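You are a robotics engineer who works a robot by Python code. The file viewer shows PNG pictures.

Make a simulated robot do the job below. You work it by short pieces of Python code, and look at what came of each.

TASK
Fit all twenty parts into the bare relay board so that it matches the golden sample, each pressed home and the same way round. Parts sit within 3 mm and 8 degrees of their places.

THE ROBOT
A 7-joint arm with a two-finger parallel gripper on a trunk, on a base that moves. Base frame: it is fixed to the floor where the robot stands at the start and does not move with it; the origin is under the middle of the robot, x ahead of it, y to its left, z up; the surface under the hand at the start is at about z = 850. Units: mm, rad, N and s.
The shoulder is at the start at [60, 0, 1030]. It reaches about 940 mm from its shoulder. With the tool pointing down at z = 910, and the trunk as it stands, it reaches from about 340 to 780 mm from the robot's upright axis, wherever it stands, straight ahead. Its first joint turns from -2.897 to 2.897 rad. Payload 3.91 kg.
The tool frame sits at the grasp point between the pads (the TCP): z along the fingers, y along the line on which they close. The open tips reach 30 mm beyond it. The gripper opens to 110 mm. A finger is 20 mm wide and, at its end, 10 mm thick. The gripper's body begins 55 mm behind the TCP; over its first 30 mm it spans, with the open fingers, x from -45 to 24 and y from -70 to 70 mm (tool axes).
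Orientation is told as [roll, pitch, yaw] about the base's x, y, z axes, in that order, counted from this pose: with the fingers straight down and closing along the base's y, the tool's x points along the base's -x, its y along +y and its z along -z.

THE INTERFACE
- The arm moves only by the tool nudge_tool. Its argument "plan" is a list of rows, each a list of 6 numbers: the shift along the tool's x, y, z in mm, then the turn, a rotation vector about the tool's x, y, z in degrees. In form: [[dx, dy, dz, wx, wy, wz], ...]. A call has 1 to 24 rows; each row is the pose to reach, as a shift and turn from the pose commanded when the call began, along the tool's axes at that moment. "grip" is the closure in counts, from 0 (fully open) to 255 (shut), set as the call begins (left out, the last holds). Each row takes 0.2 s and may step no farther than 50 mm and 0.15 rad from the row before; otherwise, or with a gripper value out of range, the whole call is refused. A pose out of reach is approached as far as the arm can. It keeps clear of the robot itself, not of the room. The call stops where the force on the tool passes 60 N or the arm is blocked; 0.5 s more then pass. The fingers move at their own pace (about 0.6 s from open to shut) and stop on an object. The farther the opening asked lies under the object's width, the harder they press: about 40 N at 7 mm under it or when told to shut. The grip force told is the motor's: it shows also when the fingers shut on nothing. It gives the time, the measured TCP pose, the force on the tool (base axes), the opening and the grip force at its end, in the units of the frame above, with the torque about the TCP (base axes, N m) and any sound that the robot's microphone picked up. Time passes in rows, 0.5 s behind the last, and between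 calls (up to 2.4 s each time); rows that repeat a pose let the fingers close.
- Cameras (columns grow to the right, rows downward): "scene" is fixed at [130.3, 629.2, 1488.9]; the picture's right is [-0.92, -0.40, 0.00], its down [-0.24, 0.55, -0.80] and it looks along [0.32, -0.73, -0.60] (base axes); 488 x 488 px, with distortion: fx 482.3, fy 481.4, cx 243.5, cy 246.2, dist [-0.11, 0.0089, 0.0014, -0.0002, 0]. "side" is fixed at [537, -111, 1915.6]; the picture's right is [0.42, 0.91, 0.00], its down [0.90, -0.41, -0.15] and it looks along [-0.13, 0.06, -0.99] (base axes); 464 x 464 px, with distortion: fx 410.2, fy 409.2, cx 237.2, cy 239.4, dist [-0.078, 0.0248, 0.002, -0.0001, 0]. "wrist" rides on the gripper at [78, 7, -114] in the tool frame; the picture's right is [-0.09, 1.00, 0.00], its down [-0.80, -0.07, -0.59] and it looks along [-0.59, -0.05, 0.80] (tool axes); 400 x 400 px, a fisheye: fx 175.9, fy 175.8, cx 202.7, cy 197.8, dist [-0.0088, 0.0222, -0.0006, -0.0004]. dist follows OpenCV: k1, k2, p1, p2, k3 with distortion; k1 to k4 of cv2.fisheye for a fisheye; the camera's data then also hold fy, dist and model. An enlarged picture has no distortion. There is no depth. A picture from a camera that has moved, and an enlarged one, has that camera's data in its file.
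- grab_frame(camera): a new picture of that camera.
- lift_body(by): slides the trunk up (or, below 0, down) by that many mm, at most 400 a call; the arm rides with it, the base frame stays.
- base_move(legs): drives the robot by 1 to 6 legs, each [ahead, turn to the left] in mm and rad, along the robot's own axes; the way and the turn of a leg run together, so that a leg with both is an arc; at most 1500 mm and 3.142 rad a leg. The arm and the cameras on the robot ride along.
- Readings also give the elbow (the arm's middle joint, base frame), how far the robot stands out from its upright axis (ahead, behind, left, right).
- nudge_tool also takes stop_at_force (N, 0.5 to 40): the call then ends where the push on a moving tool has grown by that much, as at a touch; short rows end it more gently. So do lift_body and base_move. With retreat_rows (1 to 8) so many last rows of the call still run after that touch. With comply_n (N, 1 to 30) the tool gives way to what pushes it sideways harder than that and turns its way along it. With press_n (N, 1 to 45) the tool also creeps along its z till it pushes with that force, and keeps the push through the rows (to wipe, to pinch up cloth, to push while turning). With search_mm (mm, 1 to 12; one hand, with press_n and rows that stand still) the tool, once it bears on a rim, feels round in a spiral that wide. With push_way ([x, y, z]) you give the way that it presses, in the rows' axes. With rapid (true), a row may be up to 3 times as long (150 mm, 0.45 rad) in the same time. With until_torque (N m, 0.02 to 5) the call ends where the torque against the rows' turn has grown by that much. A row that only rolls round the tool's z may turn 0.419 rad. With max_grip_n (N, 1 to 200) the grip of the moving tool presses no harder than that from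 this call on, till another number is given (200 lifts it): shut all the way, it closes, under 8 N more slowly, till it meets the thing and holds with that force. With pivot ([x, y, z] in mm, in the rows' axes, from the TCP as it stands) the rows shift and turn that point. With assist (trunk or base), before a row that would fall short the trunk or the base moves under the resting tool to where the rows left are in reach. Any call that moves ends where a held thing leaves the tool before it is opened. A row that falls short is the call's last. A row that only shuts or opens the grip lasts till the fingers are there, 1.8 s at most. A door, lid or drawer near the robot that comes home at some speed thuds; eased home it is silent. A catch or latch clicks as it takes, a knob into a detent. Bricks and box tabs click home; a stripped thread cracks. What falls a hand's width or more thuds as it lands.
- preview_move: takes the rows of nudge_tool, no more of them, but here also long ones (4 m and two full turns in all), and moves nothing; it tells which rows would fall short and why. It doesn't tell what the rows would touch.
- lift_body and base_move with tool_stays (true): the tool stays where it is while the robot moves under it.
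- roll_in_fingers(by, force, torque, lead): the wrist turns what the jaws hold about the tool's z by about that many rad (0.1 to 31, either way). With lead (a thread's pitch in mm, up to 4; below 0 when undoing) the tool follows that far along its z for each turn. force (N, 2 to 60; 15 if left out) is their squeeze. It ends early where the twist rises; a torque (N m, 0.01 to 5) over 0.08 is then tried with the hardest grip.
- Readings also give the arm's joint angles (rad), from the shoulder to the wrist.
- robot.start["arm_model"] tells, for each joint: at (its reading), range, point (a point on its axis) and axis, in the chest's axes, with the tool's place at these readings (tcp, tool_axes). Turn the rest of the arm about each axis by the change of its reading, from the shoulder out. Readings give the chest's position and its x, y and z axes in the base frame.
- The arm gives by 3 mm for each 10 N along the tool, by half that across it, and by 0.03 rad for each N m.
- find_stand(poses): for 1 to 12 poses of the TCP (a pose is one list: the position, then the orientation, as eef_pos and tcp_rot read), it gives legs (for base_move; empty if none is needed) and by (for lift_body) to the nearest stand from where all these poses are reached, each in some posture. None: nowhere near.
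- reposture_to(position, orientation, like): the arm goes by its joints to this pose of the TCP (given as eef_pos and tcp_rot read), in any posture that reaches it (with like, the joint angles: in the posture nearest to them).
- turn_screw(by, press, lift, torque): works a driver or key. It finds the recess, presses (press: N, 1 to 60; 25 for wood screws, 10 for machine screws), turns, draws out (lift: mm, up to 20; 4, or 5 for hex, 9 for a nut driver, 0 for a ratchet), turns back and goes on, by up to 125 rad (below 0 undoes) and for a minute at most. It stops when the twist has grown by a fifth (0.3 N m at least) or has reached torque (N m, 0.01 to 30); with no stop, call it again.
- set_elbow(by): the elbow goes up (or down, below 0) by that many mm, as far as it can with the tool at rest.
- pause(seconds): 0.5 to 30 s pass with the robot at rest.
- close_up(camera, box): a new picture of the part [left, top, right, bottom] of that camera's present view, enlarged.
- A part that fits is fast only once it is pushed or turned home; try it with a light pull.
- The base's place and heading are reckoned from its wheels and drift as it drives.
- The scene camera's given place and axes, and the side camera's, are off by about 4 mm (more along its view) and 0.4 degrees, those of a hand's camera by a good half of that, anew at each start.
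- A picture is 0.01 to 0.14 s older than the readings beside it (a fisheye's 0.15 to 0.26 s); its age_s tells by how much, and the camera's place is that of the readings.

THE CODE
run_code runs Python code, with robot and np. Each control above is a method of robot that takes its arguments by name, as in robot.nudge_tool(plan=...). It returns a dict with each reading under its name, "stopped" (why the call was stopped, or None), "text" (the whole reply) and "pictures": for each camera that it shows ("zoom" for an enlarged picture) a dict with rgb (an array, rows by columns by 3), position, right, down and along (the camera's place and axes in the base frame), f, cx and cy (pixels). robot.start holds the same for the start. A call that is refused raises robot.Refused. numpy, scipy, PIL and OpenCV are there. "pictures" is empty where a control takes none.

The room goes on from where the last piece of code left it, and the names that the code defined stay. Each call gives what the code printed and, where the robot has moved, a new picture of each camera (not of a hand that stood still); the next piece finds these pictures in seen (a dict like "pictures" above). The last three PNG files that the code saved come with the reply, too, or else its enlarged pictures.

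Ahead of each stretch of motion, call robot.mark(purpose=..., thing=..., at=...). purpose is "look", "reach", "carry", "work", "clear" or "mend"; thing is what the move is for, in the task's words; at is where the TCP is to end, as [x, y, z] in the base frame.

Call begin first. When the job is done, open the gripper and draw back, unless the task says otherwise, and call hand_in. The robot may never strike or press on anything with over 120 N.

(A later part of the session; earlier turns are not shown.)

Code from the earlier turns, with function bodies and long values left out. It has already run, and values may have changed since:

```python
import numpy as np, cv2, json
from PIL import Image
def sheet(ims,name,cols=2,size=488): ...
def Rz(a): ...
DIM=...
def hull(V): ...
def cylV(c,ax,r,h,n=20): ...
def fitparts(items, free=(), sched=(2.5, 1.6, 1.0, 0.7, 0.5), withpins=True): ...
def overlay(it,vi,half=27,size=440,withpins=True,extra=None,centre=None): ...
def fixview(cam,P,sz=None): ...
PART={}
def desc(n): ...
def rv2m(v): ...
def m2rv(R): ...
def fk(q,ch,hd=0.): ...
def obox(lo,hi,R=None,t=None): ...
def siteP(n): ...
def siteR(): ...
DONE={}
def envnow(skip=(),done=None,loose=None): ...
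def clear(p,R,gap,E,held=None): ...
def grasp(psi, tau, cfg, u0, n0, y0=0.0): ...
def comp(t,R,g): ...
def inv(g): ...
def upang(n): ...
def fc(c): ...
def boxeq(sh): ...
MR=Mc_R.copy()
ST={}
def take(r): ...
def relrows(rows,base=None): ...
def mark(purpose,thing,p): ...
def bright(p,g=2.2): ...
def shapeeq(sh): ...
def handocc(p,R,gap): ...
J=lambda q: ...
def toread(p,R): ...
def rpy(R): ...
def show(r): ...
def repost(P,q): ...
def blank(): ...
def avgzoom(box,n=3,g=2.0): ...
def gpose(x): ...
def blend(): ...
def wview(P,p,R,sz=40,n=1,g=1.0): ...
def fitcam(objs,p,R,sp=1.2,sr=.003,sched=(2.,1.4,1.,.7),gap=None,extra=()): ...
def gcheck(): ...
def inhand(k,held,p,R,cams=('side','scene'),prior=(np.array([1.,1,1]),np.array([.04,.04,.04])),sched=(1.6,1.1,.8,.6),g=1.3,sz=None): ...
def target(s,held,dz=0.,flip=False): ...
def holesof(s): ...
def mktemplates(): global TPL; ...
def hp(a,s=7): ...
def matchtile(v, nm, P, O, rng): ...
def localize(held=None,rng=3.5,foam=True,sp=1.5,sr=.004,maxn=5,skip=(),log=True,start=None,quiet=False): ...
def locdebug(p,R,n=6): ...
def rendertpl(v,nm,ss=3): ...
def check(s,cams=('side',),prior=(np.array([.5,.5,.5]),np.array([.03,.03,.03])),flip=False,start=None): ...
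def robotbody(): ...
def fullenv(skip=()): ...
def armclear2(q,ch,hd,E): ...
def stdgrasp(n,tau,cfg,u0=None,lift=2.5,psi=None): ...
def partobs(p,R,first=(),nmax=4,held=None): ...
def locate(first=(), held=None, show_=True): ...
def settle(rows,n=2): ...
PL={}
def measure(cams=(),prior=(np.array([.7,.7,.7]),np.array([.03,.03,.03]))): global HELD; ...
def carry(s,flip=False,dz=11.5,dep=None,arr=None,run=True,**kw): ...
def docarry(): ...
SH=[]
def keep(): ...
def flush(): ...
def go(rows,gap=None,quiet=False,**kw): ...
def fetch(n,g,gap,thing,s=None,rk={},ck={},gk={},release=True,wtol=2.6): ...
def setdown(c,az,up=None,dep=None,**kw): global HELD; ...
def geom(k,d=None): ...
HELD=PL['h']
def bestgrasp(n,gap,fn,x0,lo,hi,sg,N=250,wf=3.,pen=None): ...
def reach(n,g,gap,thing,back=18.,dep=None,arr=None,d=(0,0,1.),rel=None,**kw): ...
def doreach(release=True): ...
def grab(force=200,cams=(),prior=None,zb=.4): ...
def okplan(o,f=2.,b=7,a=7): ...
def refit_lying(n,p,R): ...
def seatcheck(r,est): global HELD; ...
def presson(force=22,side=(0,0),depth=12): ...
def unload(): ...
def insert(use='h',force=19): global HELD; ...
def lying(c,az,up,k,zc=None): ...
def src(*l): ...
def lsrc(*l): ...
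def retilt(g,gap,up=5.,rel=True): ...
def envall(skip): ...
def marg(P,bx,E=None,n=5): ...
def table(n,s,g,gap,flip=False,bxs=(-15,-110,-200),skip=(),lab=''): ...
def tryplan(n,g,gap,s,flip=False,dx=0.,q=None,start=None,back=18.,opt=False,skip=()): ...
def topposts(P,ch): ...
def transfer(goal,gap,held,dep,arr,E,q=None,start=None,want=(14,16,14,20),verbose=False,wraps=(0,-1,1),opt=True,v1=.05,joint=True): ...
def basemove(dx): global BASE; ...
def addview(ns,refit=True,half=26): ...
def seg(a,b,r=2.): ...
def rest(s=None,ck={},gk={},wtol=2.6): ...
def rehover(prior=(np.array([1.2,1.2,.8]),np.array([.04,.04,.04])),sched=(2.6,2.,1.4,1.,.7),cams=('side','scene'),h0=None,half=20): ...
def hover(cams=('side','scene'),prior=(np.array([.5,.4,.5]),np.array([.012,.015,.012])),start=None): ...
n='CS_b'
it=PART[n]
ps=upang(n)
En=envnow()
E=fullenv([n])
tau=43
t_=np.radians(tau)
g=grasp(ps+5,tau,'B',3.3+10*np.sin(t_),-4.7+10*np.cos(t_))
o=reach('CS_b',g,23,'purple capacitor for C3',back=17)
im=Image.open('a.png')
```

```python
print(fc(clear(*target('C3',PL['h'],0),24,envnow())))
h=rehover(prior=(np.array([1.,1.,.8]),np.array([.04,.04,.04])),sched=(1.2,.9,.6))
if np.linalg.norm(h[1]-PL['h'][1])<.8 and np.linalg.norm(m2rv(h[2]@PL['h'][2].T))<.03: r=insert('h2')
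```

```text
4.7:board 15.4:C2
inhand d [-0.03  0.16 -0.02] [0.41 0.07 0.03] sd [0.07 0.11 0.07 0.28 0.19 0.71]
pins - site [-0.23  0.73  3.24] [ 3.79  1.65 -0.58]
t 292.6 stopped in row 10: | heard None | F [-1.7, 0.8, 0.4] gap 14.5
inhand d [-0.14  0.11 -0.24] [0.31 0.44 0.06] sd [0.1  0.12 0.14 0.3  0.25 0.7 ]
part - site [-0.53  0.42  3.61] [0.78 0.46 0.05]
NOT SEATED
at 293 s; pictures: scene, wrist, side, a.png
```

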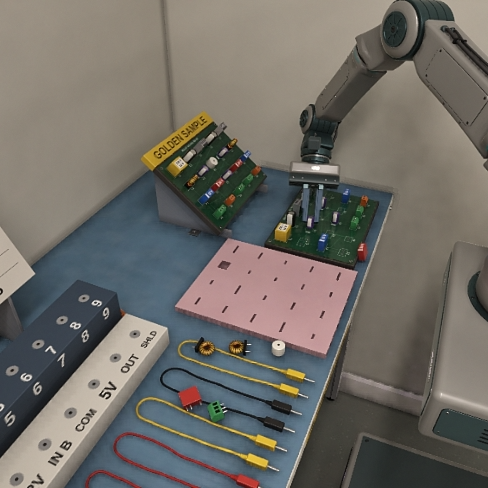

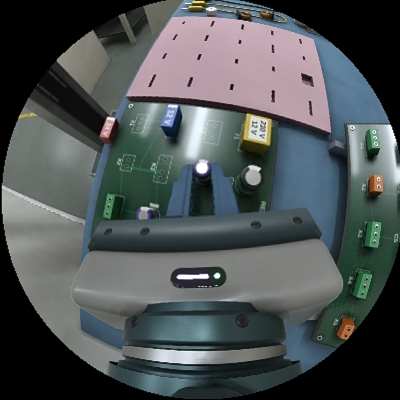

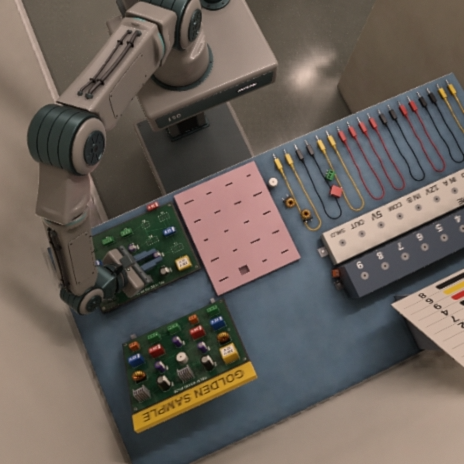

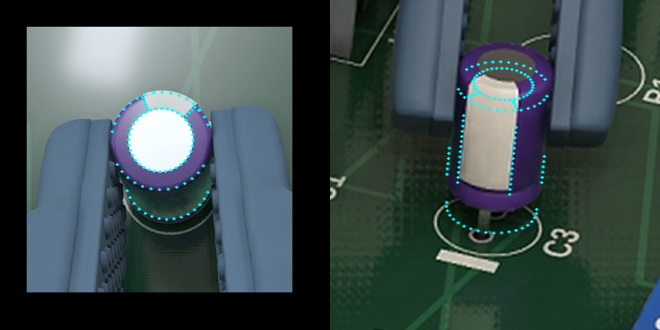

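```python
print(ST['r']['text'][-420:])
st=blend();print('blend',st[0].round(1),'true',ST['true'][0].round(1),'cmd',ST['cmd'][0].round(1),'meas',ST['meas'][0])
pt,Rt=localize(HELD,rng=5,sp=4,start=(ST['true'][0]+[0,0,2],ST['true'][1]));PL['true']=(pt,Rt);print(pt.round(2))
h=rehover(prior=(np.array([1.5,1.5,1.5]),np.array([.05,.05,.05])),sched=(3.5,2.6,2.,1.4,1.,.7),h0=HELD,half=18)
v=PL['it2']['views'][2][0];v2=fixview('scene',siteP('C3'),20);sheet([bright(v2,1.5)],'b.png',1,600)
```

```text
: [2.967, -4.363]
trunk travel left (down, up): [-613.0, -3.0]
robot x, y, heading: [-111.7, -0.7, 0.001]
stands out: [562.0, 250.0, 258.0, 469.0]
chest position: [-111.3, -0.5, 1166.8]
chest axes: [[1.0, -0.0008, 0.0002], [0.0008, 1.0, -0.0001], [-0.0002, 0.0001, 1.0]]
stopped in row 10: the force on the tool changed by as much as was asked; the commanded pose now lies on the row's line, as far along as the tool got
blend [ 353.2 -268.8  904.6] true [ 352.4 -269.3  902.9] cmd [ 352.8 -269.4  902.8] meas [ 353.8 -268.   906.2]
loc n=38+45 med=0.26 -guess=[-0.7 -0.4 -2.8] [ 0.13  0.13 -0.1 ] -cmd=[-0.29  0.03  0.15] [0.45 0.04 0.01] sd=[0.05 0.02 0.08]
[ 352.47 -269.33  902.98]
inhand d [ 0.04 -0.46  2.9 ] [0.6  0.27 0.17] sd [0.08 0.11 0.08 0.27 0.2  0.64]
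pins - site [-0.32 -0.06 -0.2 ] [1.05 0.31 0.18]
at 293 s; pictures: a.png, b.png
```

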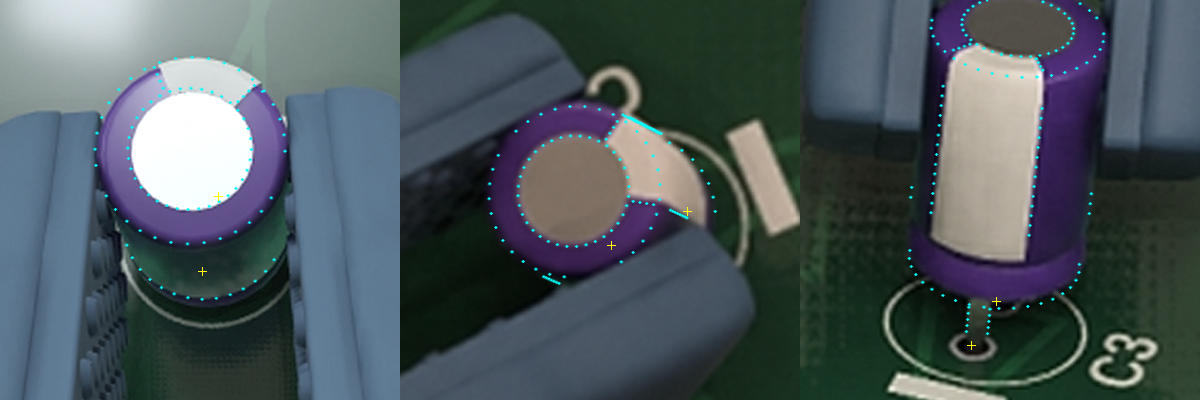

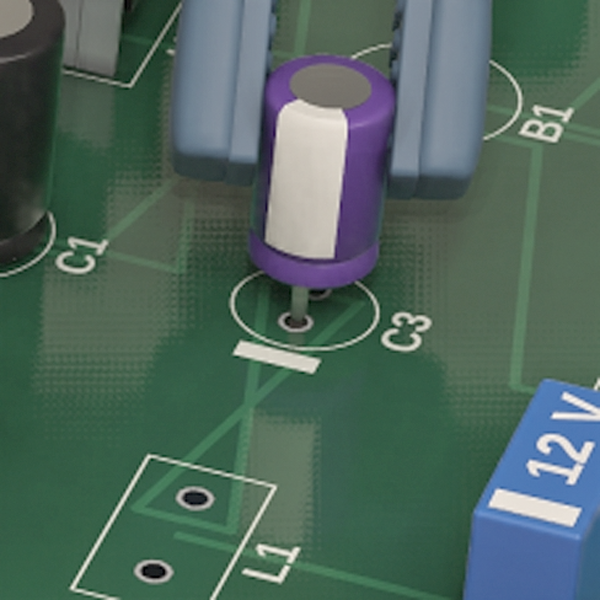

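```python
r=robot.pause(seconds=.5);take(r);print(r['force'],ST['meas'][0])
pt,Rt=localize(HELD,rng=5,sp=4,start=(pt+[0,0,3],Rt));PL['true']=(pt,Rt);print(pt.round(2))
h=rehover(prior=(np.array([1.,1.,1.]),np.array([.03,.03,.03])),sched=(2.6,2.,1.4,1.,.7),h0=HELD,half=18)
```

```text
[-0.4, 0.7, 0.6] [ 355.5 -268.3  906. ]
loc n=39+46 med=0.26 -guess=[-2.1 -2.2 -0.9] [ 0.07  0.12 -0.04] -cmd=[-0.35 -0.97  3.53] [ 0.3  -0.05 -0.01] sd=[0.04 0.02 0.07]
[ 352.42 -270.33  906.36]
inhand d [0.52 0.22 0.56] [ 0.79 -0.71 -3.59] sd [0.09 0.12 0.08 0.3  0.21 0.77]
pins - site [ 0.3  -0.45  0.79] [ 1.1  -0.76 -3.6 ]
at 293 s; pictures: scene, wrist, side, a.png
```

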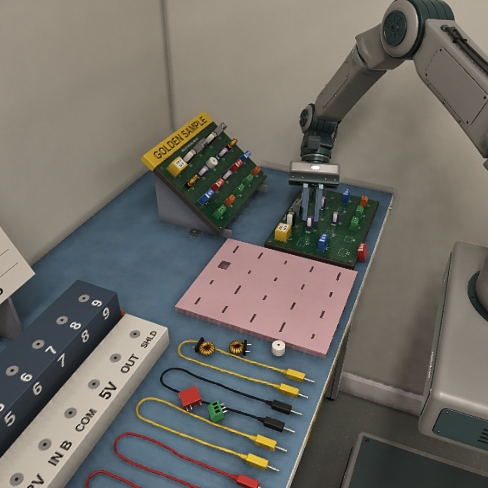

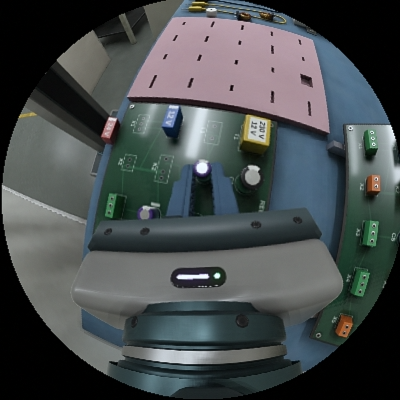

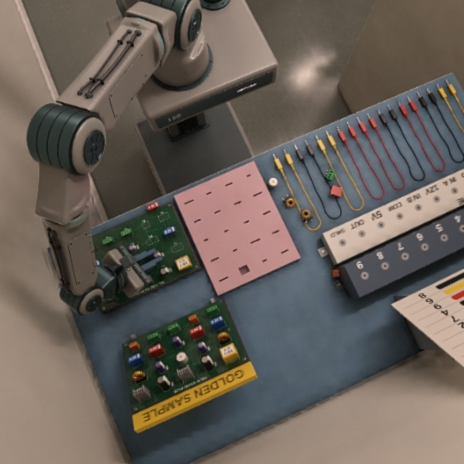

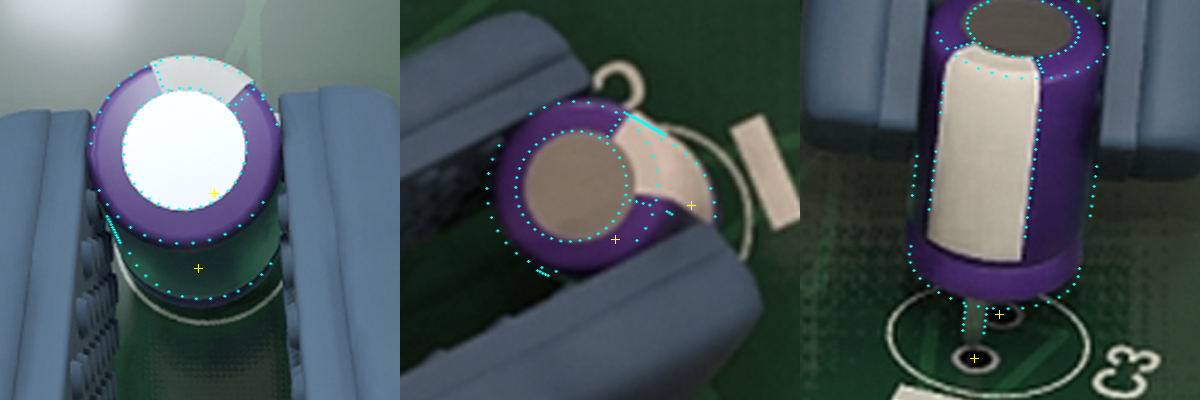

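```python
t,Rp=comp(pt,Rt,HELD[1:]);print('wrist: pins-site',(t-7*Rp[:,2]-siteP('C3')).round(2),np.degrees(m2rv(Rp@siteR().T)).round(2))
j=dict(k='CS',t=t.copy(),R=Rp.copy(),views=PL['it2']['views'][1:],prior=(t.copy(),Rp.copy(),np.array([2.,2,2]),np.array([.005]*3)));fitparts([j],sched=(2.,1.4,1.,.7));print('fixed cams',(j['t']-t).round(2))
def insert(use='h',force=19,top=10.3):
    global HELD
    s=PL['s'];fl=PL['flip'];h=PL[use] if isinstance(use,str) else use;HELD=h;ST['cmd']=PL['true'];dz0=(comp(*PL['true'],h[1:])[0]-siteP(s))[2]
    zs=[max(dz0-.5,top)]+[z for z in[9.8,8.6,7.2,5.6,3.8,1.8,-.2,-2.2,-4.2,-6.2,-8.2,-10.2,-12.2]+([-14.] if force>22 else []) if z<top]
    rows=[target(s,h,dz,fl) for dz in zs];mark('work',PL['thing'],target(s,h,0,fl)[0]);m0=ST['meas'][0];c0=ST['cmd'][0]
    r=robot.nudge_tool(plan=relrows(rows),stop_at_force=force);take(r);seatcheck(r,(c0+ST['meas'][0]-m0,rows[-1][1]))
    ST['cmd']=(np.r_[rows[-1][0][:2],ST['true'][0][2]-max(0,r['force'][2])*.22],rows[-1][1]) if r['stopped'] else rows[-1]
    if s in DONE: unload()
    return r
PL['true']=(pt+(j['t']-t)*.5,Rt)
r=insert(HELD,force=25,top=7.5)
```

```text
wrist: pins-site [-0.31 -0.76  0.22] [ 0.3  -0.05 -0.01]
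fixed cams [0.68 0.74 1.23]
t 296.1 stopped in row 13: | heard snap | F [-3.6, 2.1, 1.5] gap 14.5
inhand d [-0.04 -0.    0.23] [ 0.29  0.28 -0.5 ] sd [0.12 0.13 0.08 0.3  0.3  0.67]
part - site [-0.31  0.35 -0.22] [ 0.95  0.76 -0.37]
OK
at 296 s; pictures: scene, wrist, side, a.png
```

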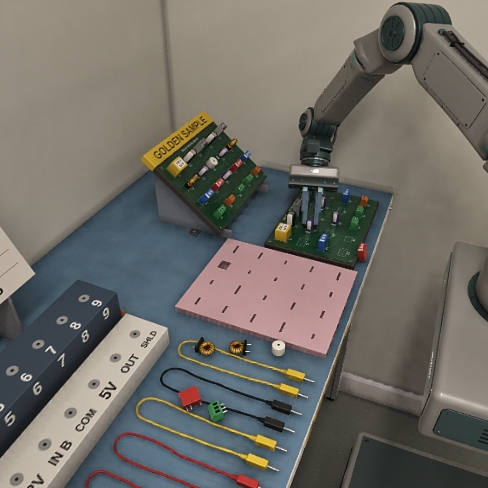

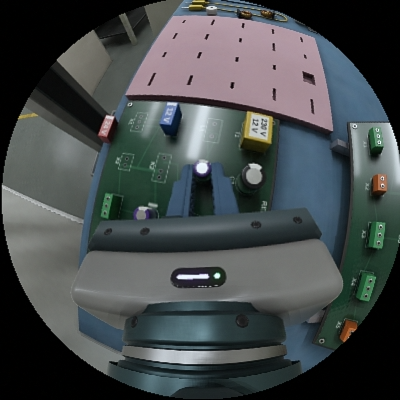

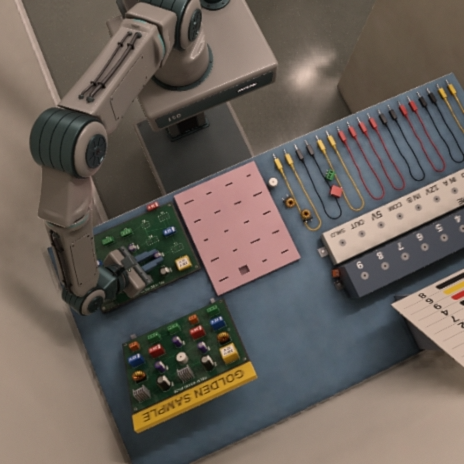

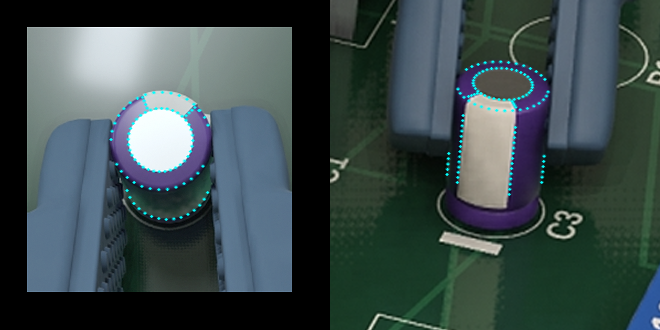

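```python
import functools
_ins=insert
def insert(use='h',force=23,top=10.3): return _ins(use,force,top)
En=envnow()
for n in('L_a','L_b'):
  it=PART[n];E=fullenv([n])
  for cfg in'FB':
    for tau in(38,44):
      for lift in(3.5,5.2,6.5):
        g=stdgrasp(n,tau,cfg,lift=lift);GP=comp(it['t'],it['R'],g)
        print(n,cfg,tau,lift,'pick',fc(clear(*GP,34,E)),'closed',fc(clear(*GP,26,E)[:1]),'| home',[fc(clear(*target(s,('L',)+inv(g),0,True),35,En)) for s in('L1','L2')])
EA=envall(['B1'])
for tau in(20,28,35):
    print(tau,[ (psi,)+tuple(int(c[0]) for c in clear(*target('B1',('B',)+inv(grasp(psi,tau,'F',2.5+10*np.sin(np.radians(tau)),-2))),31,EA)) for psi in range(-180,180,20)])
blank()
```

```text
L_a F 38 3.5 pick -0.6:leads 6.5:white closed -0.9:leads | home ['4.7:board 45.2:K1', '4.7:board 44.7:X4']
L_a F 38 5.2 pick 0.9:leads 8.0:white closed 0.7:leads | home ['4.7:board 46.2:K1', '4.7:board 44.4:X4']
L_a F 38 6.5 pick 2.1:leads 9.0:white closed 2.0:leads | home ['4.7:board 46.9:K1', '4.7:board 44.3:X4']
L_a F 44 3.5 pick -0.6:leads 18.0:white closed -0.9:leads | home ['3.1:board 41.3:K1', '3.1:board 35.7:X4']
L_a F 44 5.2 pick 0.9:leads 19.3:white closed 0.7:leads | home ['3.1:board 42.5:K1', '3.1:board 35.5:X5']
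L_a F 44 6.5 pick 2.1:leads 20.2:white closed 2.0:leads | home ['3.1:board 43.4:K1', '3.1:board 35.5:X4']
L_a B 38 3.5 pick -0.6:leads -16.1:white closed -0.9:leads | home ['4.7:board 45.2:K1', '4.7:board 33.5:X5']
L_a B 38 5.2 pick 0.9:leads -14.4:white closed 0.7:leads | home ['4.7:board 45.9:KR_b', '4.7:board 33.5:X5']
L_a B 38 6.5 pick 2.1:leads -13.1:white closed 2.0:leads | home ['4.7:board 45.2:KR_b', '4.7:board 33.5:X5']
L_a B 44 3.5 pick -0.6:leads 0.2:white closed -0.9:leads | home ['3.1:board 36.5:KR_b', '3.1:board 23.1:X5']
L_a B 44 5.2 pick 0.9:leads 1.9:white closed 0.7:leads | home ['3.1:board 35.5:KR_b', '3.1:board 23.2:X5']
L_a B 44 6.5 pick 2.1:leads 3.2:white closed 2.0:leads | home ['3.1:board 34.7:KR_b', '3.1:board 23.3:X5']
L_b F 38 3.5 pick -0.3:table 16.8:leads closed 0.4:table | home ['4.7:board 45.2:K1', '4.7:board 44.7:X4']
L_b F 38 5.2 pick 0.1:leads 18.4:leads closed 2.0:table | home ['4.7:board 46.2:K1', '4.7:board 44.4:X4']
L_b F 38 6.5 pick 0.1:leads 19.6:leads closed 3.3:table | home ['4.7:board 46.9:K1', '4.7:board 44.3:X4']
L_b F 44 3.5 pick -0.3:table 26.1:leads closed 0.4:table | home ['3.1:board 41.3:K1', '3.1:board 35.7:X4']
L_b F 44 5.2 pick 0.3:leads 27.7:leads closed 2.0:table | home ['3.1:board 42.5:K1', '3.1:board 35.5:X5']
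L_b F 44 6.5 pick 0.1:leads 29.0:leads closed 3.3:table | home ['3.1:board 43.4:K1', '3.1:board 35.5:X4']
L_b B 38 3.5 pick -0.3:table -2.6:leads closed 0.4:table | home ['4.7:board 45.2:K1', '4.7:board 33.5:X5']
L_b B 38 5.2 pick 0.1:leads -1.0:leads closed 2.0:table | home ['4.7:board 45.9:KR_b', '4.7:board 33.5:X5']
L_b B 38 6.5 pick 0.1:leads 0.1:leads closed 3.3:table | home ['4.7:board 45.2:KR_b', '4.7:board 33.5:X5']
L_b B 44 3.5 pick -0.3:table 14.3:leads closed 0.4:table | home ['3.1:board 36.5:KR_b', '3.1:board 23.1:X5']
L_b B 44 5.2 pick 0.3:leads 16.0:leads closed 2.0:table | home ['3.1:board 35.5:KR_b', '3.1:board 23.2:X5']
L_b B 44 6.5 pick 0.1:leads 17.2:leads closed 3.3:table | home ['3.1:board 34.7:KR_b', '3.1:board 23.3:X5']
20 [(-180, 2, 52), (-160, 2, 52), (-140, 2, 52), (-120, 2, 49), (-100, 2, 45), (-80, 2, 45), (-60, 1, 46), (-40, 2, 45), (-20, 2, 45), (0, 2, 45), (20, 2, 45), (40, 2, 45), (60, 1, 46), (80, 2, 45), (100, 2, 45), (120, 2, 49), (140, 2, 52), (160, 2, 52)]
28 [(-180, 2, 46), (-160, 2, 45), (-140, 2, 45), (-120, 2, 45), (-100, 2, 39), (-80, 2, 38), (-60, 0, 38), (-40, 1, 38), (-20, 2, 38), (0, 2, 39), (20, 2, 38), (40, 1, 38), (60, 0, 38), (80, 2, 38), (100, 2, 39), (120, 2, 45), (140, 2, 45), (160, 2, 45)]
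35 [(-180, 2, 41), (-160, 2, 39), (-140, 2, 39), (-120, 1, 39), (-100, 2, 34), (-80, 2, 32), (-60, -1, 32), (-40, 0, 32), (-20, 2, 31), (0, 2, 24), (20, 2, 27), (40, 0, 32), (60, -1, 32), (80, 2, 32), (100, 2, 34), (120, 1, 39), (140, 2, 39), (160, 2, 39)]
at 296 s; pictures: none, as the robot has not moved
```

```python
g=stdgrasp('L_a',42,'F',lift=5.2)
for s,fl in(('L2',True),('L2',False),('L1',True)):
    print('L_a',s,fl);tryplan('L_a',g,34,s,fl)
blank()
```

```text
L_a L2 True
plan wrap=0 cost=4.9 n=18 err=0.2 mar=0.47(6, 15) dq=0.09 f=5.6:C1@0 b=24.5:C2@0 a=63.0:dark@17 q=[-0.1   1.16  0.32  1.37 -0.25  1.51  0.2 ]
plan wrap=0 cost=5.6 n=18 err=0.3 mar=0.38(4, 10) dq=0.27 f=10.6:leads@0 b=22.8:white@0 h=4.0:board@17 a=55.4:dark@0 q=[ 1.69  1.14  0.85  1.93 -0.75  0.06 -0.59]
   home mar 0.65 0.0
L_a L2 False
plan wrap=0 cost=4.9 n=18 err=0.2 mar=0.47(6, 15) dq=0.09 f=5.6:C1@0 b=24.5:C2@0 a=63.0:dark@17 q=[-0.1   1.16  0.32  1.37 -0.25  1.51  0.2 ]
plan wrap=-1 cost=9.8 n=30 err=0.2 mar=0.35(6, 8) dq=0.11 f=6.7:U2@29 b=15.2:goldparts@29 h=4.0:board@29 a=55.9:dark@0 q=[ 0.4   1.4  -0.61  0.82  0.14  1.59  2.38]
   home mar 0.43 0.2
L_a L1 True
plan wrap=0 cost=4.9 n=18 err=0.2 mar=0.47(6, 15) dq=0.09 f=5.6:C1@0 b=24.5:C2@0 a=63.0:dark@17 q=[-0.1   1.16  0.32  1.37 -0.25  1.51  0.2 ]
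plan wrap=0 cost=19.7 n=18 err=0.1 mar=0.10(4, 14) dq=0.26 f=10.7:leads@0 b=22.9:white@0 h=4.0:board@17 a=55.6:dark@0 q=[ 0.77  0.77  0.08  2.44 -0.62 -0.75 -0.13]
   home mar 0.14 0.0
at 296 s; pictures: none, as the robot has not moved
```

```python
SH.clear()
o=reach('L_a',g,34,'toroid for L2',back=18)
if okplan(o): r=doreach(True);print(ST['true'][0]-PL['rows'][-1][0])
```

```text
plan wrap=0 cost=4.9 n=18 err=0.2 mar=0.47(6, 15) dq=0.09 f=5.6:C1@0 b=24.5:C2@0 a=63.0:dark@17 q=[-0.1   1.16  0.32  1.37 -0.25  1.51  0.2 ]
at grasp 0.9:leads 15.4:white 46.3:dark
t=301.3 d=[-1.7  1.8 -0.5] F=[-0.6, 0.3, 0.3] gap=34.7 gf=0.0 q=[-0.11  1.16  0.3   1.37 -0.24  1.51  0.2 ]  
loc n=0+29 med=0.16 -guess=[0.2 0.8 0.7] [-0.02  0.07 -0.09] -cmd=[0.28 0.01 0.46] [-0.53 -0.22  0.11] sd=[0.19 0.11 0.25]
fitcam [ 0.07  0.01 -0.09] [-0.01 -0.   -0.  ] sd [0.16 0.14 0.27]
L_a moved [ 0.01 -0.09  0.02] [-0.3 -0.2  0. ]
true-cmd [0.35 0.02 0.37] [-0.54 -0.23  0.1 ]
[0.351 0.021 0.372]
at 301 s; pictures: scene, wrist, side, a.png
```

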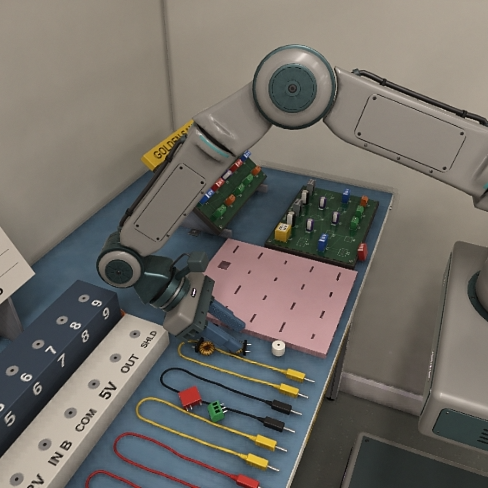

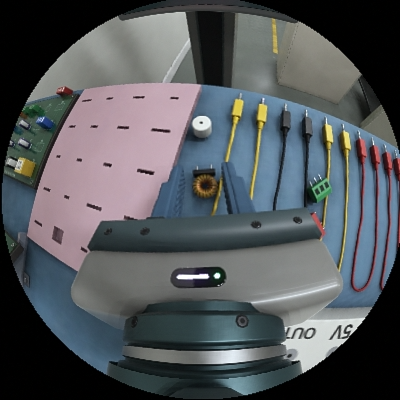

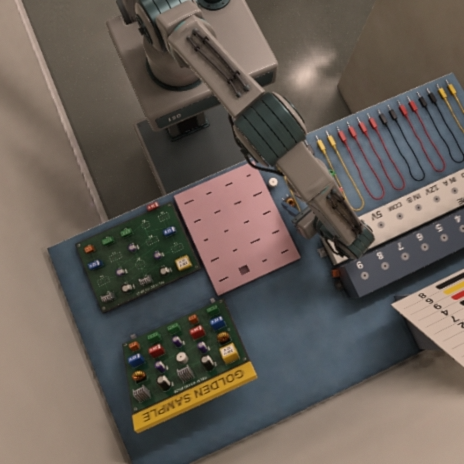

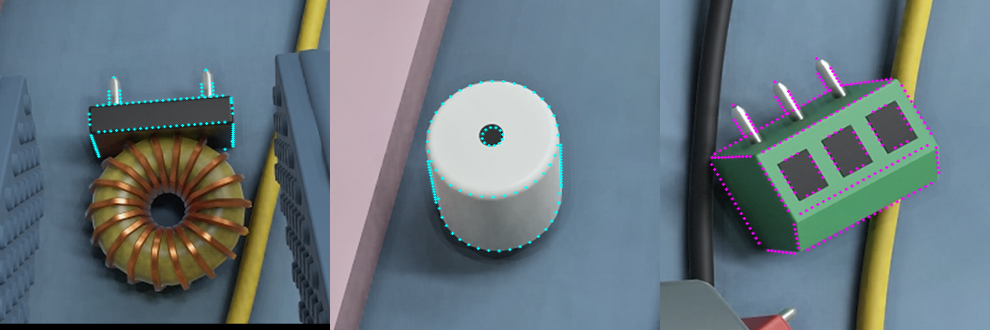

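```python
SH.clear()
rest('L2',ck=dict(flip=True),gk=dict(cams=('scene',),zb=0))
```

```text
t=303.0 d=[-1.1  1.4 -0.6] F=[0.7, 0.2, 0.7] gap=25.8 gf=39.9 q=[-0.12  1.2   0.3   1.35 -0.24  1.49  0.19]  
inhand d [ 0.1  -0.46  0.06] [ 0.02  0.52 -0.69] sd [0.09 0.05 0.04 0.24 0.38 0.46]
plan wrap=0 cost=5.6 n=18 err=0.3 mar=0.39(4, 10) dq=0.27 f=10.6:leads@0 b=23.1:white@0 h=4.0:board@17 a=55.6:wallR@16 q=[ 1.69  1.14  0.85  1.92 -0.7   0.08 -0.65]
at home 3.7:board 39.2:X4 55.8:wallR
t=307.3 d=[ 0.6  1.2 -2.9] F=[0.1, -0.2, -0.3] gap=25.8 gf=39.7 q=[ 1.69  1.15  0.85  1.91 -0.66  0.09 -0.7 ]  
loc n=19+8 med=0.10 -guess=[-1.8  0.3  0.4] [ 0.1   0.01 -0.06] -cmd=[-1.26  0.22 -2.29] [0.4  0.2  0.05] sd=[0.25 0.11 0.15]
inhand d [ 0.05 -0.09 -0.34] [-0.17  0.03  0.27] sd [0.4  0.07 0.19 0.46 0.57 0.56]
inhand d [ 0.85  0.1  -0.51] [-0.2   1.6   1.48] sd [0.08 0.07 0.1  0.54 0.72 0.47]
wrist pins - site [-1.44  0.64  1.79] [0.58 0.16 0.32]
all pins - site [-2.1   0.57  1.29] [ 0.78 -1.45  1.79]
at 307 s; pictures: scene, wrist, side, a.png
```

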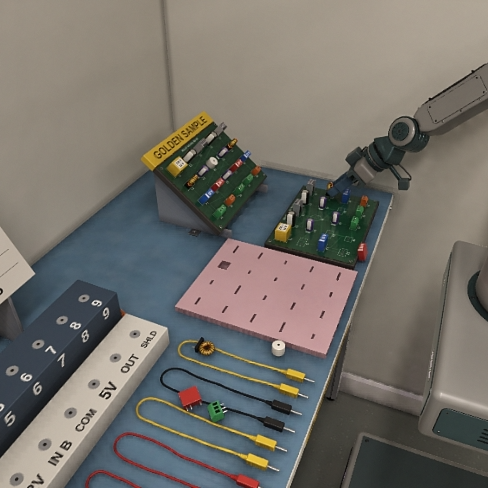

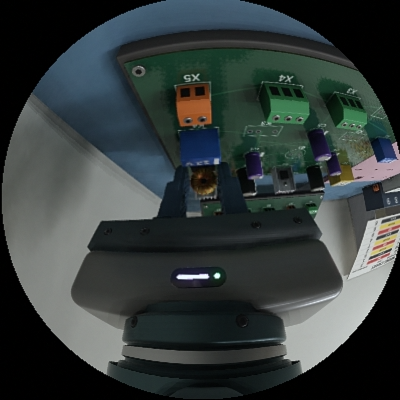

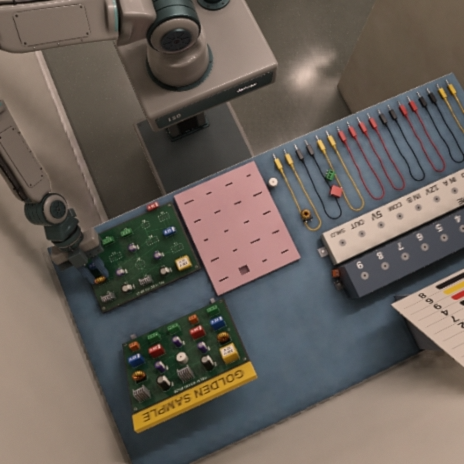

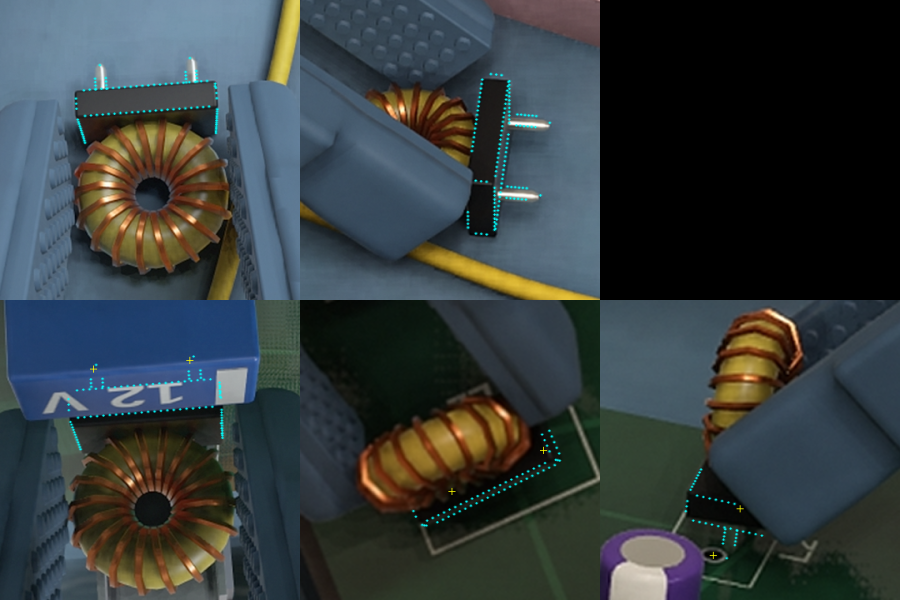

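```python
def inhand(k,held,p,R,cams=('side','scene'),prior=(np.array([1.,1,1]),np.array([.04,.04,.04])),sched=(1.6,1.1,.8,.6),g=1.3,sz=None):
    t,Rp=comp(p,R,held[1:]);c=t+Rp@[0,0,(DIM[k].get('h',26)-7)/2];occ=handocc(p,R,ST['gap']+.6)
    E=envnow();O=[shapeeq(s) for n,v in E.items() if n not in('table','wallB','wallR','wallL','leads','board','foam',PL.get('s')) for s in v]
    V=[(wview(c,p,R,sz or (56 if k in('T','U','CB','K','L') else 44),1,g),occ+O)]
    if cams:
        O=O+[shapeeq(s) for n in('board','foam') for s in E[n]]
        Pj=fk(ST['q'],ST['ch'],ST['hd'])[2]
        for a,b,rr in((Pj[1],Pj[3],62),(Pj[3],Pj[5],48),(Pj[5],p-100*R[:,2],50),(Pj[0],Pj[1]+[0,0,50],75)):
            d=(b-a)/np.linalg.norm(b-a);O.append(hull(cylV(a-d*35,d,rr,np.linalg.norm(b-a)+(70 if rr!=50 else 35),10)))
        O.append(boxeq(obox([-13]*3,[13]*3,R@MR,p+R@[85,7,-125])))
        for cm in cams:
            v=fixview(cm,c,44)
            if v['rgb'][150:-150,150:-150].mean()<70: v=dict(v,rgb=bright(v,1.4))
            V.append((v,occ+O))
    it=dict(k=k,t=t,R=Rp,views=V,prior=(t.copy(),Rp.copy(),*prior));fitparts([it],sched=sched)
    h=(k,R.T@(it['t']-p),R.T@it['R']);print('inhand d',(Rp.T@(it['t']-t)).round(2),np.degrees(m2rv(Rp.T@it['R'])).round(2),'sd',it['sd'].round(2));return h,it
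h=rehover(prior=(np.array([.7,.5,.5]),np.array([.01,.015,.01])),sched=(1.6,1.2,.9,.6),h0=HELD,half=24)
t,Rp=comp(*PL['true'],HELD[1:]);print('HELD: pins-site',(t-7*Rp[:,2]-siteP('L2')).round(2))
```

```text
inhand d [ 0.76 -0.1  -0.23] [-0.37 -1.09  0.91] sd [0.07 0.07 0.08 0.39 0.55 0.34]
pins - site [-2.3   0.67  1.91] [0.78 1.28 0.96]
HELD: pins-site [-1.4   0.52  2.13]
at 307 s; pictures: a.png
```

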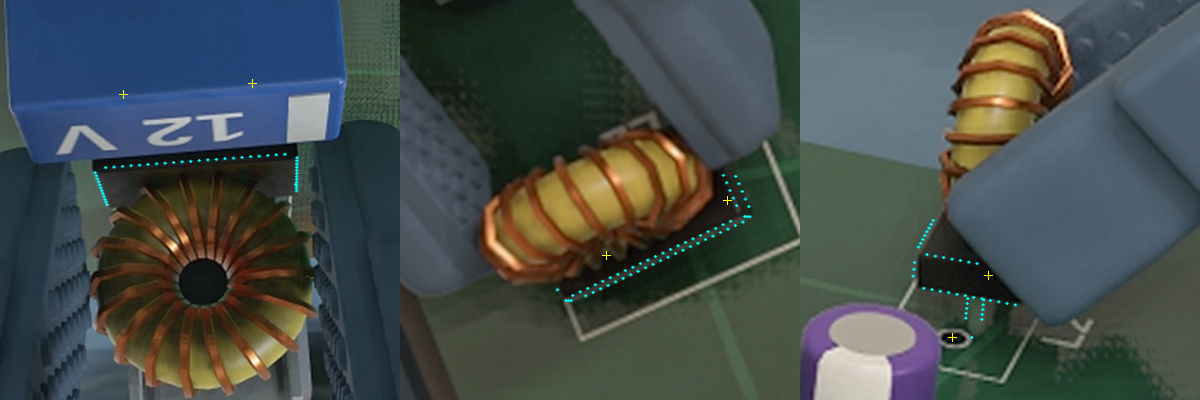

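```python
def heldfrom(pinoff,rot):
    s=PL['s'];pt,Rt=PL['true'];Rp=rv2m(np.radians(rot))@siteR()@(Rz(np.pi) if PL['flip'] else np.eye(3));t=siteP(s)+np.array(pinoff)+7*Rp[:,2]
    return (HELD[0],Rt.T@(t-pt),Rt.T@Rp)
r=insert(heldfrom([-2.0,.6,1.8],[.6,.2,.7]))
```

```text
t 310.9 stopped in row 15: | heard snap | F [-1.3, 3.1, -2.3] gap 25.8
inhand d [0. 0. 0.] [0. 0. 0.] sd [0.5  0.5  0.5  1.15 1.15 1.15]
part - site [ 0.19 -0.3  -1.13] [-0.15 -0.77 -0.03]
OK
at 311 s; pictures: scene, wrist, side, a.png
```

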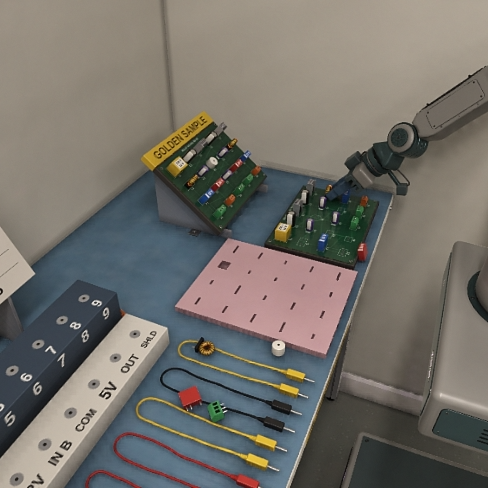

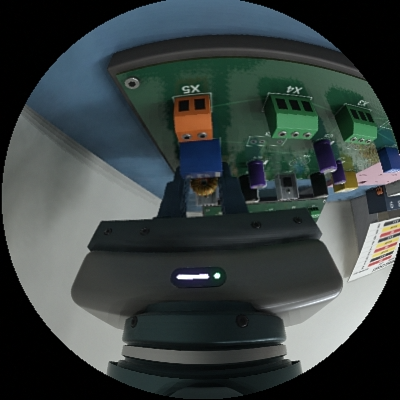

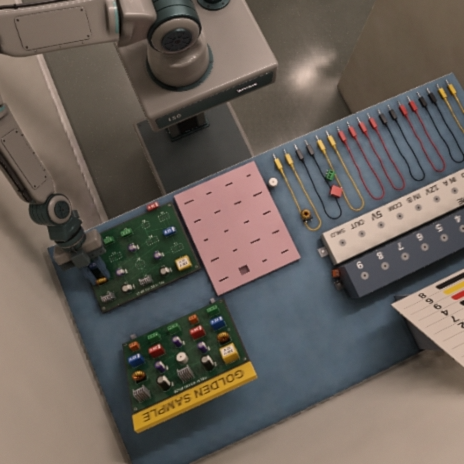

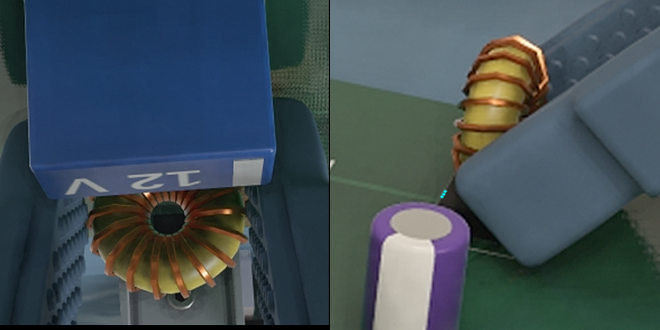

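```python
En=envnow();n='KR_a';it=PART[n];E=fullenv([n]);print(desc(n))
for cfg in'FB':
    for tau in(42,47):
      for lift in(2.5,4,5.5):
        g=stdgrasp(n,tau,cfg,lift=lift);GP=comp(it['t'],it['R'],g)
        print(n,cfg,tau,lift,'pick',fc(clear(*GP,36,E)),'closed',fc(clear(*GP,28,E)[:1]),'| home',[fc(clear(*target(s,('K',)+inv(g),0),37,En)) for s in('K2','K3')])
for cfg in'FB': tryplan(n,stdgrasp(n,44,cfg,lift=4),36,'K3')
blank()
```

```text
KR_a: t=[373.3 255.6 857.5] az=-42.4 el=7.0 up=6.4 sd=[0.03 0.02 0.02 0.08 0.14 0.13]
KR_a F 42 2.5 pick 1.6:leads 12.7:white closed 3.9:table | home ['4.3:board 26.1:C1', '4.3:board 26.1:C2']
KR_a F 42 4 pick 2.2:leads 13.8:white closed 4.9:leads | home ['4.3:board 26.1:C1', '4.3:board 26.1:C2']
KR_a F 42 5.5 pick 3.2:leads 14.9:white closed 5.6:leads | home ['4.3:board 26.1:C1', '4.3:board 26.1:C2']
KR_a F 47 2.5 pick 1.9:leads 19.5:white closed 4.0:table | home ['3.7:board 19.4:C1', '3.7:board 19.4:C2']
KR_a F 47 4 pick 2.6:leads 20.7:white closed 5.1:leads | home ['3.7:board 19.4:U1', '3.7:board 19.4:U2']
KR_a F 47 5.5 pick 3.5:leads 22.0:white closed 5.9:leads | home ['3.7:board 19.4:U1', '3.7:board 19.4:U2']
KR_a B 42 2.5 pick 1.6:leads 16.0:white closed 3.9:table | home ['4.3:board 14.3:C1', '4.3:board 14.3:C2']
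KR_a B 42 4 pick 2.2:leads 17.5:white closed 4.9:leads | home ['4.3:board 14.3:C1', '4.3:board 14.3:C2']
KR_a B 42 5.5 pick 3.2:leads 19.0:white closed 5.6:leads | home ['4.3:board 14.3:C1', '4.3:board 14.3:C2']
KR_a B 47 2.5 pick 1.9:leads 21.6:white closed 4.0:table | home ['3.7:board 6.1:C1', '3.7:board 6.1:C2']
KR_a B 47 4 pick 2.6:leads 23.1:white closed 5.1:leads | home ['3.7:board 6.1:C1', '3.7:board 6.1:C2']
KR_a B 47 5.5 pick 3.5:leads 24.6:white closed 5.9:leads | home ['3.7:board 6.1:C1', '3.7:board 6.1:C2']
plan wrap=0 cost=5.9 n=20 err=0.3 mar=0.37(4, 7) dq=0.16 f=4.4:L2@0 b=32.7:white@19 a=58.7:wallR@0 q=[-0.03  1.08  0.4   1.5   0.21  1.05  0.95]
plan wrap=0 cost=7.3 n=24 err=0.3 mar=0.58(6, 20) dq=0.08 f=12.9:leads@0 b=25.5:white@0 h=4.0:board@23 a=82.8:goldparts@23 q=[ 0.28  1.24 -0.57  1.24  0.09  1.39  2.42]
   home mar 0.58 0.2
plan wrap=0 cost=10.9 n=24 err=0.2 mar=0.37(4, 8) dq=0.10 f=4.5:L2@0 b=37.8:white@23 a=58.7:wallR@0 q=[ 0.36  1.45  1.14  1.5  -0.66  1.18 -1.58]
plan wrap=0 cost=7.4 n=24 err=0.2 mar=0.45(6, 20) dq=0.08 f=12.8:leads@0 b=22.5:C2@23 h=4.0:board@23 a=80.3:dark@0 q=[ 0.75  1.17  0.27  1.24 -0.62  1.51 -0.26]
   home mar 0.51 0.2
at 311 s; pictures: none, as the robot has not moved
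```

```python
SH.clear();PL['s']=None
fetch('KR_a',stdgrasp('KR_a',45,'F',lift=3.3),36,'red relay for K3',s='K3',gk=dict(cams=('scene',),zb=0))
```

```text
plan wrap=0 cost=5.9 n=20 err=0.3 mar=0.37(4, 7) dq=0.16 f=4.4:L2@0 b=33.6:white@19 a=58.7:wallR@0 q=[-0.04  1.07  0.38  1.5   0.21  1.04  0.95]
at grasp 2.1:leads 17.3:white 82.2:dark
t=316.2 d=[-1.2  0.6 -0.2] F=[-0.1, 0.1, 0.0] gap=35.9 gf=0.0 q=[-0.04  1.07  0.38  1.51  0.21  1.04  0.94]  
loc n=0+25 med=0.24 -guess=[-0.3 -0.2  2.3] [-0.01  0.06  0.04] -cmd=[ 0.45 -0.45  0.47] [-0.1  -0.07 -0.12] sd=[0.43 0.3  0.59]
fitcam [-0.16 -0.07 -0.11] [ 0.01 -0.01  0.01] sd [0.18 0.17 0.4 ]
KR_a moved [-0.19  0.13 -1.25] [-0.9 -1.7  0. ]
true-cmd [ 0.29 -0.52  0.36] [-0.09 -0.08 -0.11]
t=318.0 d=[-0.7  1.7 -1.3] F=[-0.4, 0.2, 0.0] gap=28.3 gf=40.1 q=[-0.05  1.1   0.38  1.51  0.19  0.99  0.95]  
inhand d [ 2.27 -0.89 -0.07] [ 0.31 -4.96  1.36] sd [0.08 0.03 0.04 0.16 0.29 0.39]
plan wrap=0 cost=7.4 n=24 err=0.3 mar=0.47(6, 20) dq=0.09 f=12.1:leads@0 b=26.3:U1@23 h=4.0:board@23 a=60.1:goldparts@23 q=[ 0.31  1.3  -0.55  1.14  0.03  1.51  2.47]
at home 3.0:board 14.8:U1 51.4:goldparts
t=324.2 d=[ 2.7  2.4 -1.7] F=[-0.5, 0.9, 0.1] gap=28.3 gf=40.4 q=[ 0.3   1.3  -0.55  1.14  0.04  1.51  2.47]  
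loc n=14+4 med=0.10 -guess=[-2.8  0.3 -0.9] [ 0.01 -0.1  -0.04] -cmd=[ 1.5   1.89 -0.98] [-0.1  -0.21  0.08] sd=[0.11 0.1  0.08]
inhand d [ 0.14  0.24 -0.53] [0.04 1.7  0.03] sd [0.49 0.18 0.09 0.31 0.39 0.67]
inhand d [-0.6   0.32  0.01] [1.4  0.47 0.43] sd [0.05 0.11 0.05 0.32 0.17 0.18]
wrist pins - site [1.58 2.03 2.9 ] [-0.06  1.49  0.11]
all pins - site [0.92 2.53 2.94] [1.34 1.97 0.52]
at 324 s; pictures: scene, wrist, side, a.png
```

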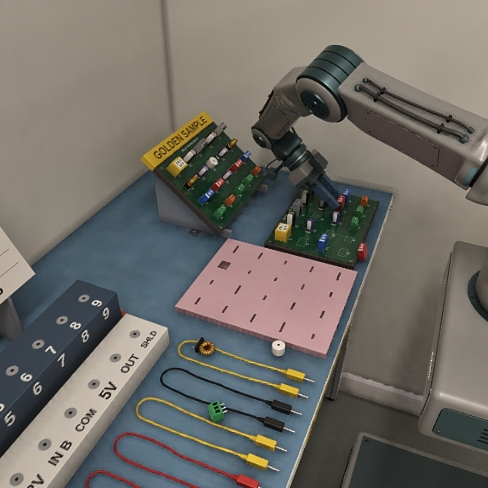

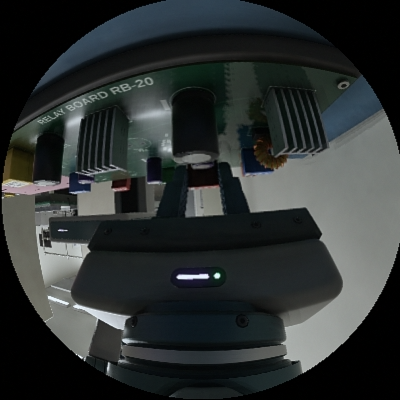

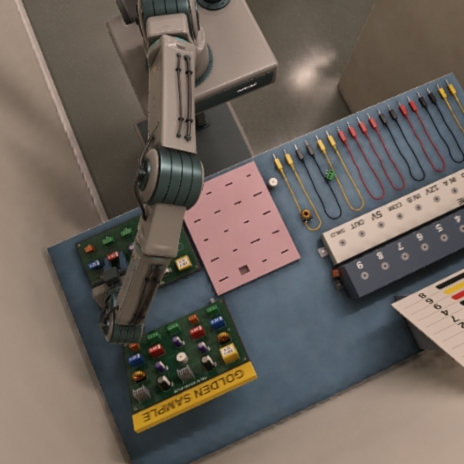

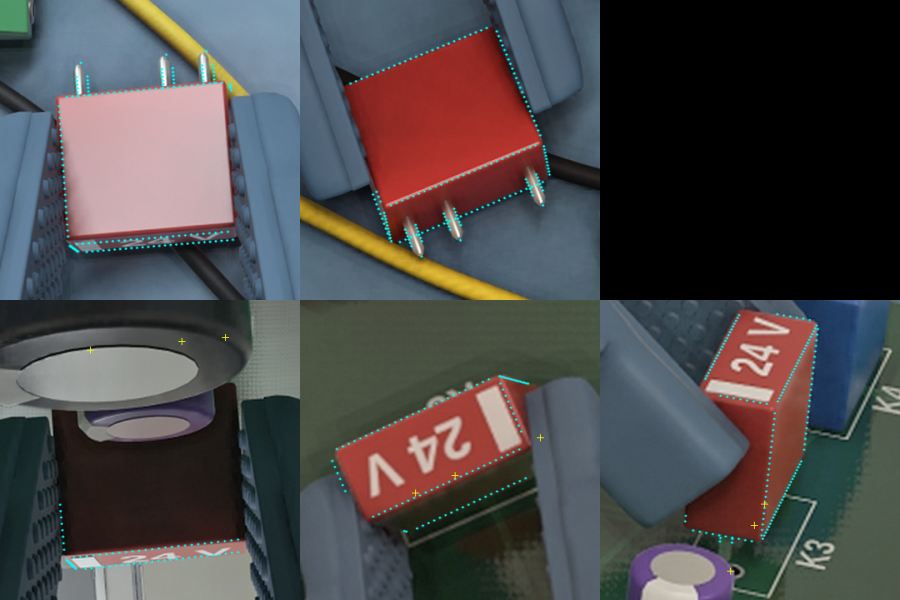

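```python
h=rehover(prior=(np.array([1.,1.,1.]),np.array([.03,.03,.03])),sched=(1.4,1.,.7,.5),half=23)
print('tool y in part',(h[2].T@[0,1,0]).round(3),'part centre in tool',(h[1]+h[2]@[0,0,12]).round(2))
print(fc(clear(*target('K3',h,0),37,envnow())))
```

```text
inhand d [-0.   -0.04 -0.01] [-0.45 -0.12 -0.01] sd [0.06 0.12 0.05 0.31 0.18 0.19]
pins - site [0.94 2.44 2.93] [0.9  1.85 0.51]
tool y in part [-0.032 -0.999  0.023] part centre in tool [-2.36  0.64 31.84]
3.4:board 17.4:U1
at 324 s; pictures: a.png
```

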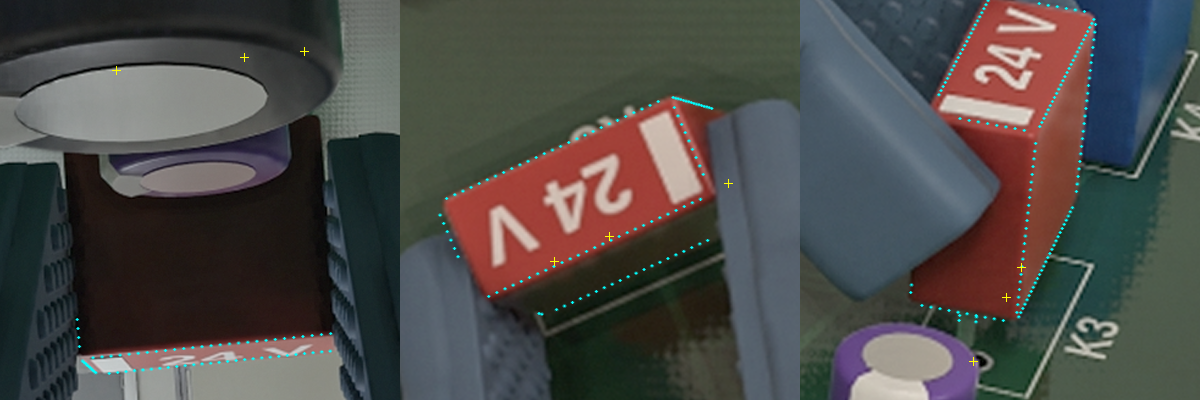

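```python
it2=PL['it2']
for sel in([0],[1],[2],[1,2]):
    j=dict(k='K',t=it2['t'].copy(),R=it2['R'].copy(),views=[it2['views'][i] for i in sel],prior=(it2['t'].copy(),it2['R'].copy(),np.array([1.,1,.3]),np.array([.004]*3)));fitparts([j],sched=(1.4,1.,.7));print(sel,(j['t']-it2['t']).round(2),j['sd'][:3].round(2))
v=fixview('side',it2['t']+[0,0,25],24);j=dict(it2,views=[(v,[])])
sheet([overlay(j,0,22,600,centre=it2['t']+[0,0,25]),bright(v,1.3)],'a.png',2,600)
```

```text
[0] [ 0.1   0.04 -0.07] [0.87 0.18 0.14]
[1] [ 0.39  0.6  -0.01] [0.1  0.14 0.3 ]
[2] [-0.   -0.27  0.1 ] [0.1  0.47 0.26]
[1, 2] [-0.03  0.07  0.19] [0.05 0.12 0.1 ]
at 324 s; pictures: a.png
```

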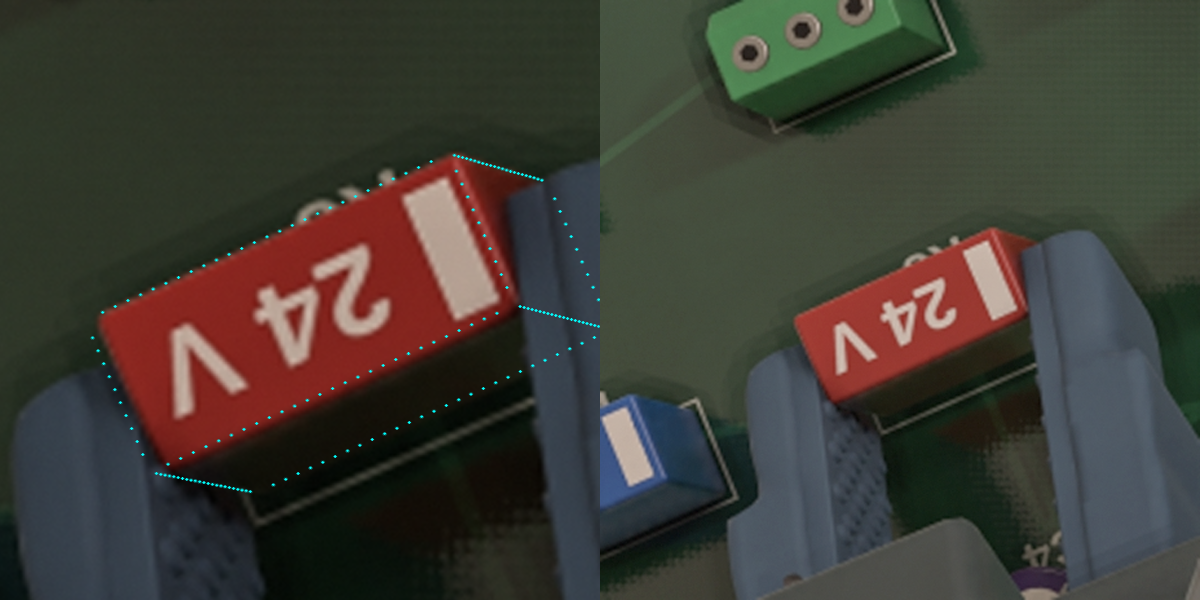

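```python
r=insert(heldfrom([1.05,2.55,2.95],[.1,1.8,.45]))
```

```text
t 327.6 stopped in row 14: | heard snap | F [-1.3, 3.1, -1.7] gap 28.3
inhand d [-0.25 -0.09 -0.12] [-0.31  0.28  0.25] sd [0.08 0.1  0.04 0.23 0.24 0.2 ]
part - site [-0.19 -0.17 -0.06] [0.08 1.14 0.09]
OK
at 328 s; pictures: scene, wrist, side, a.png
```

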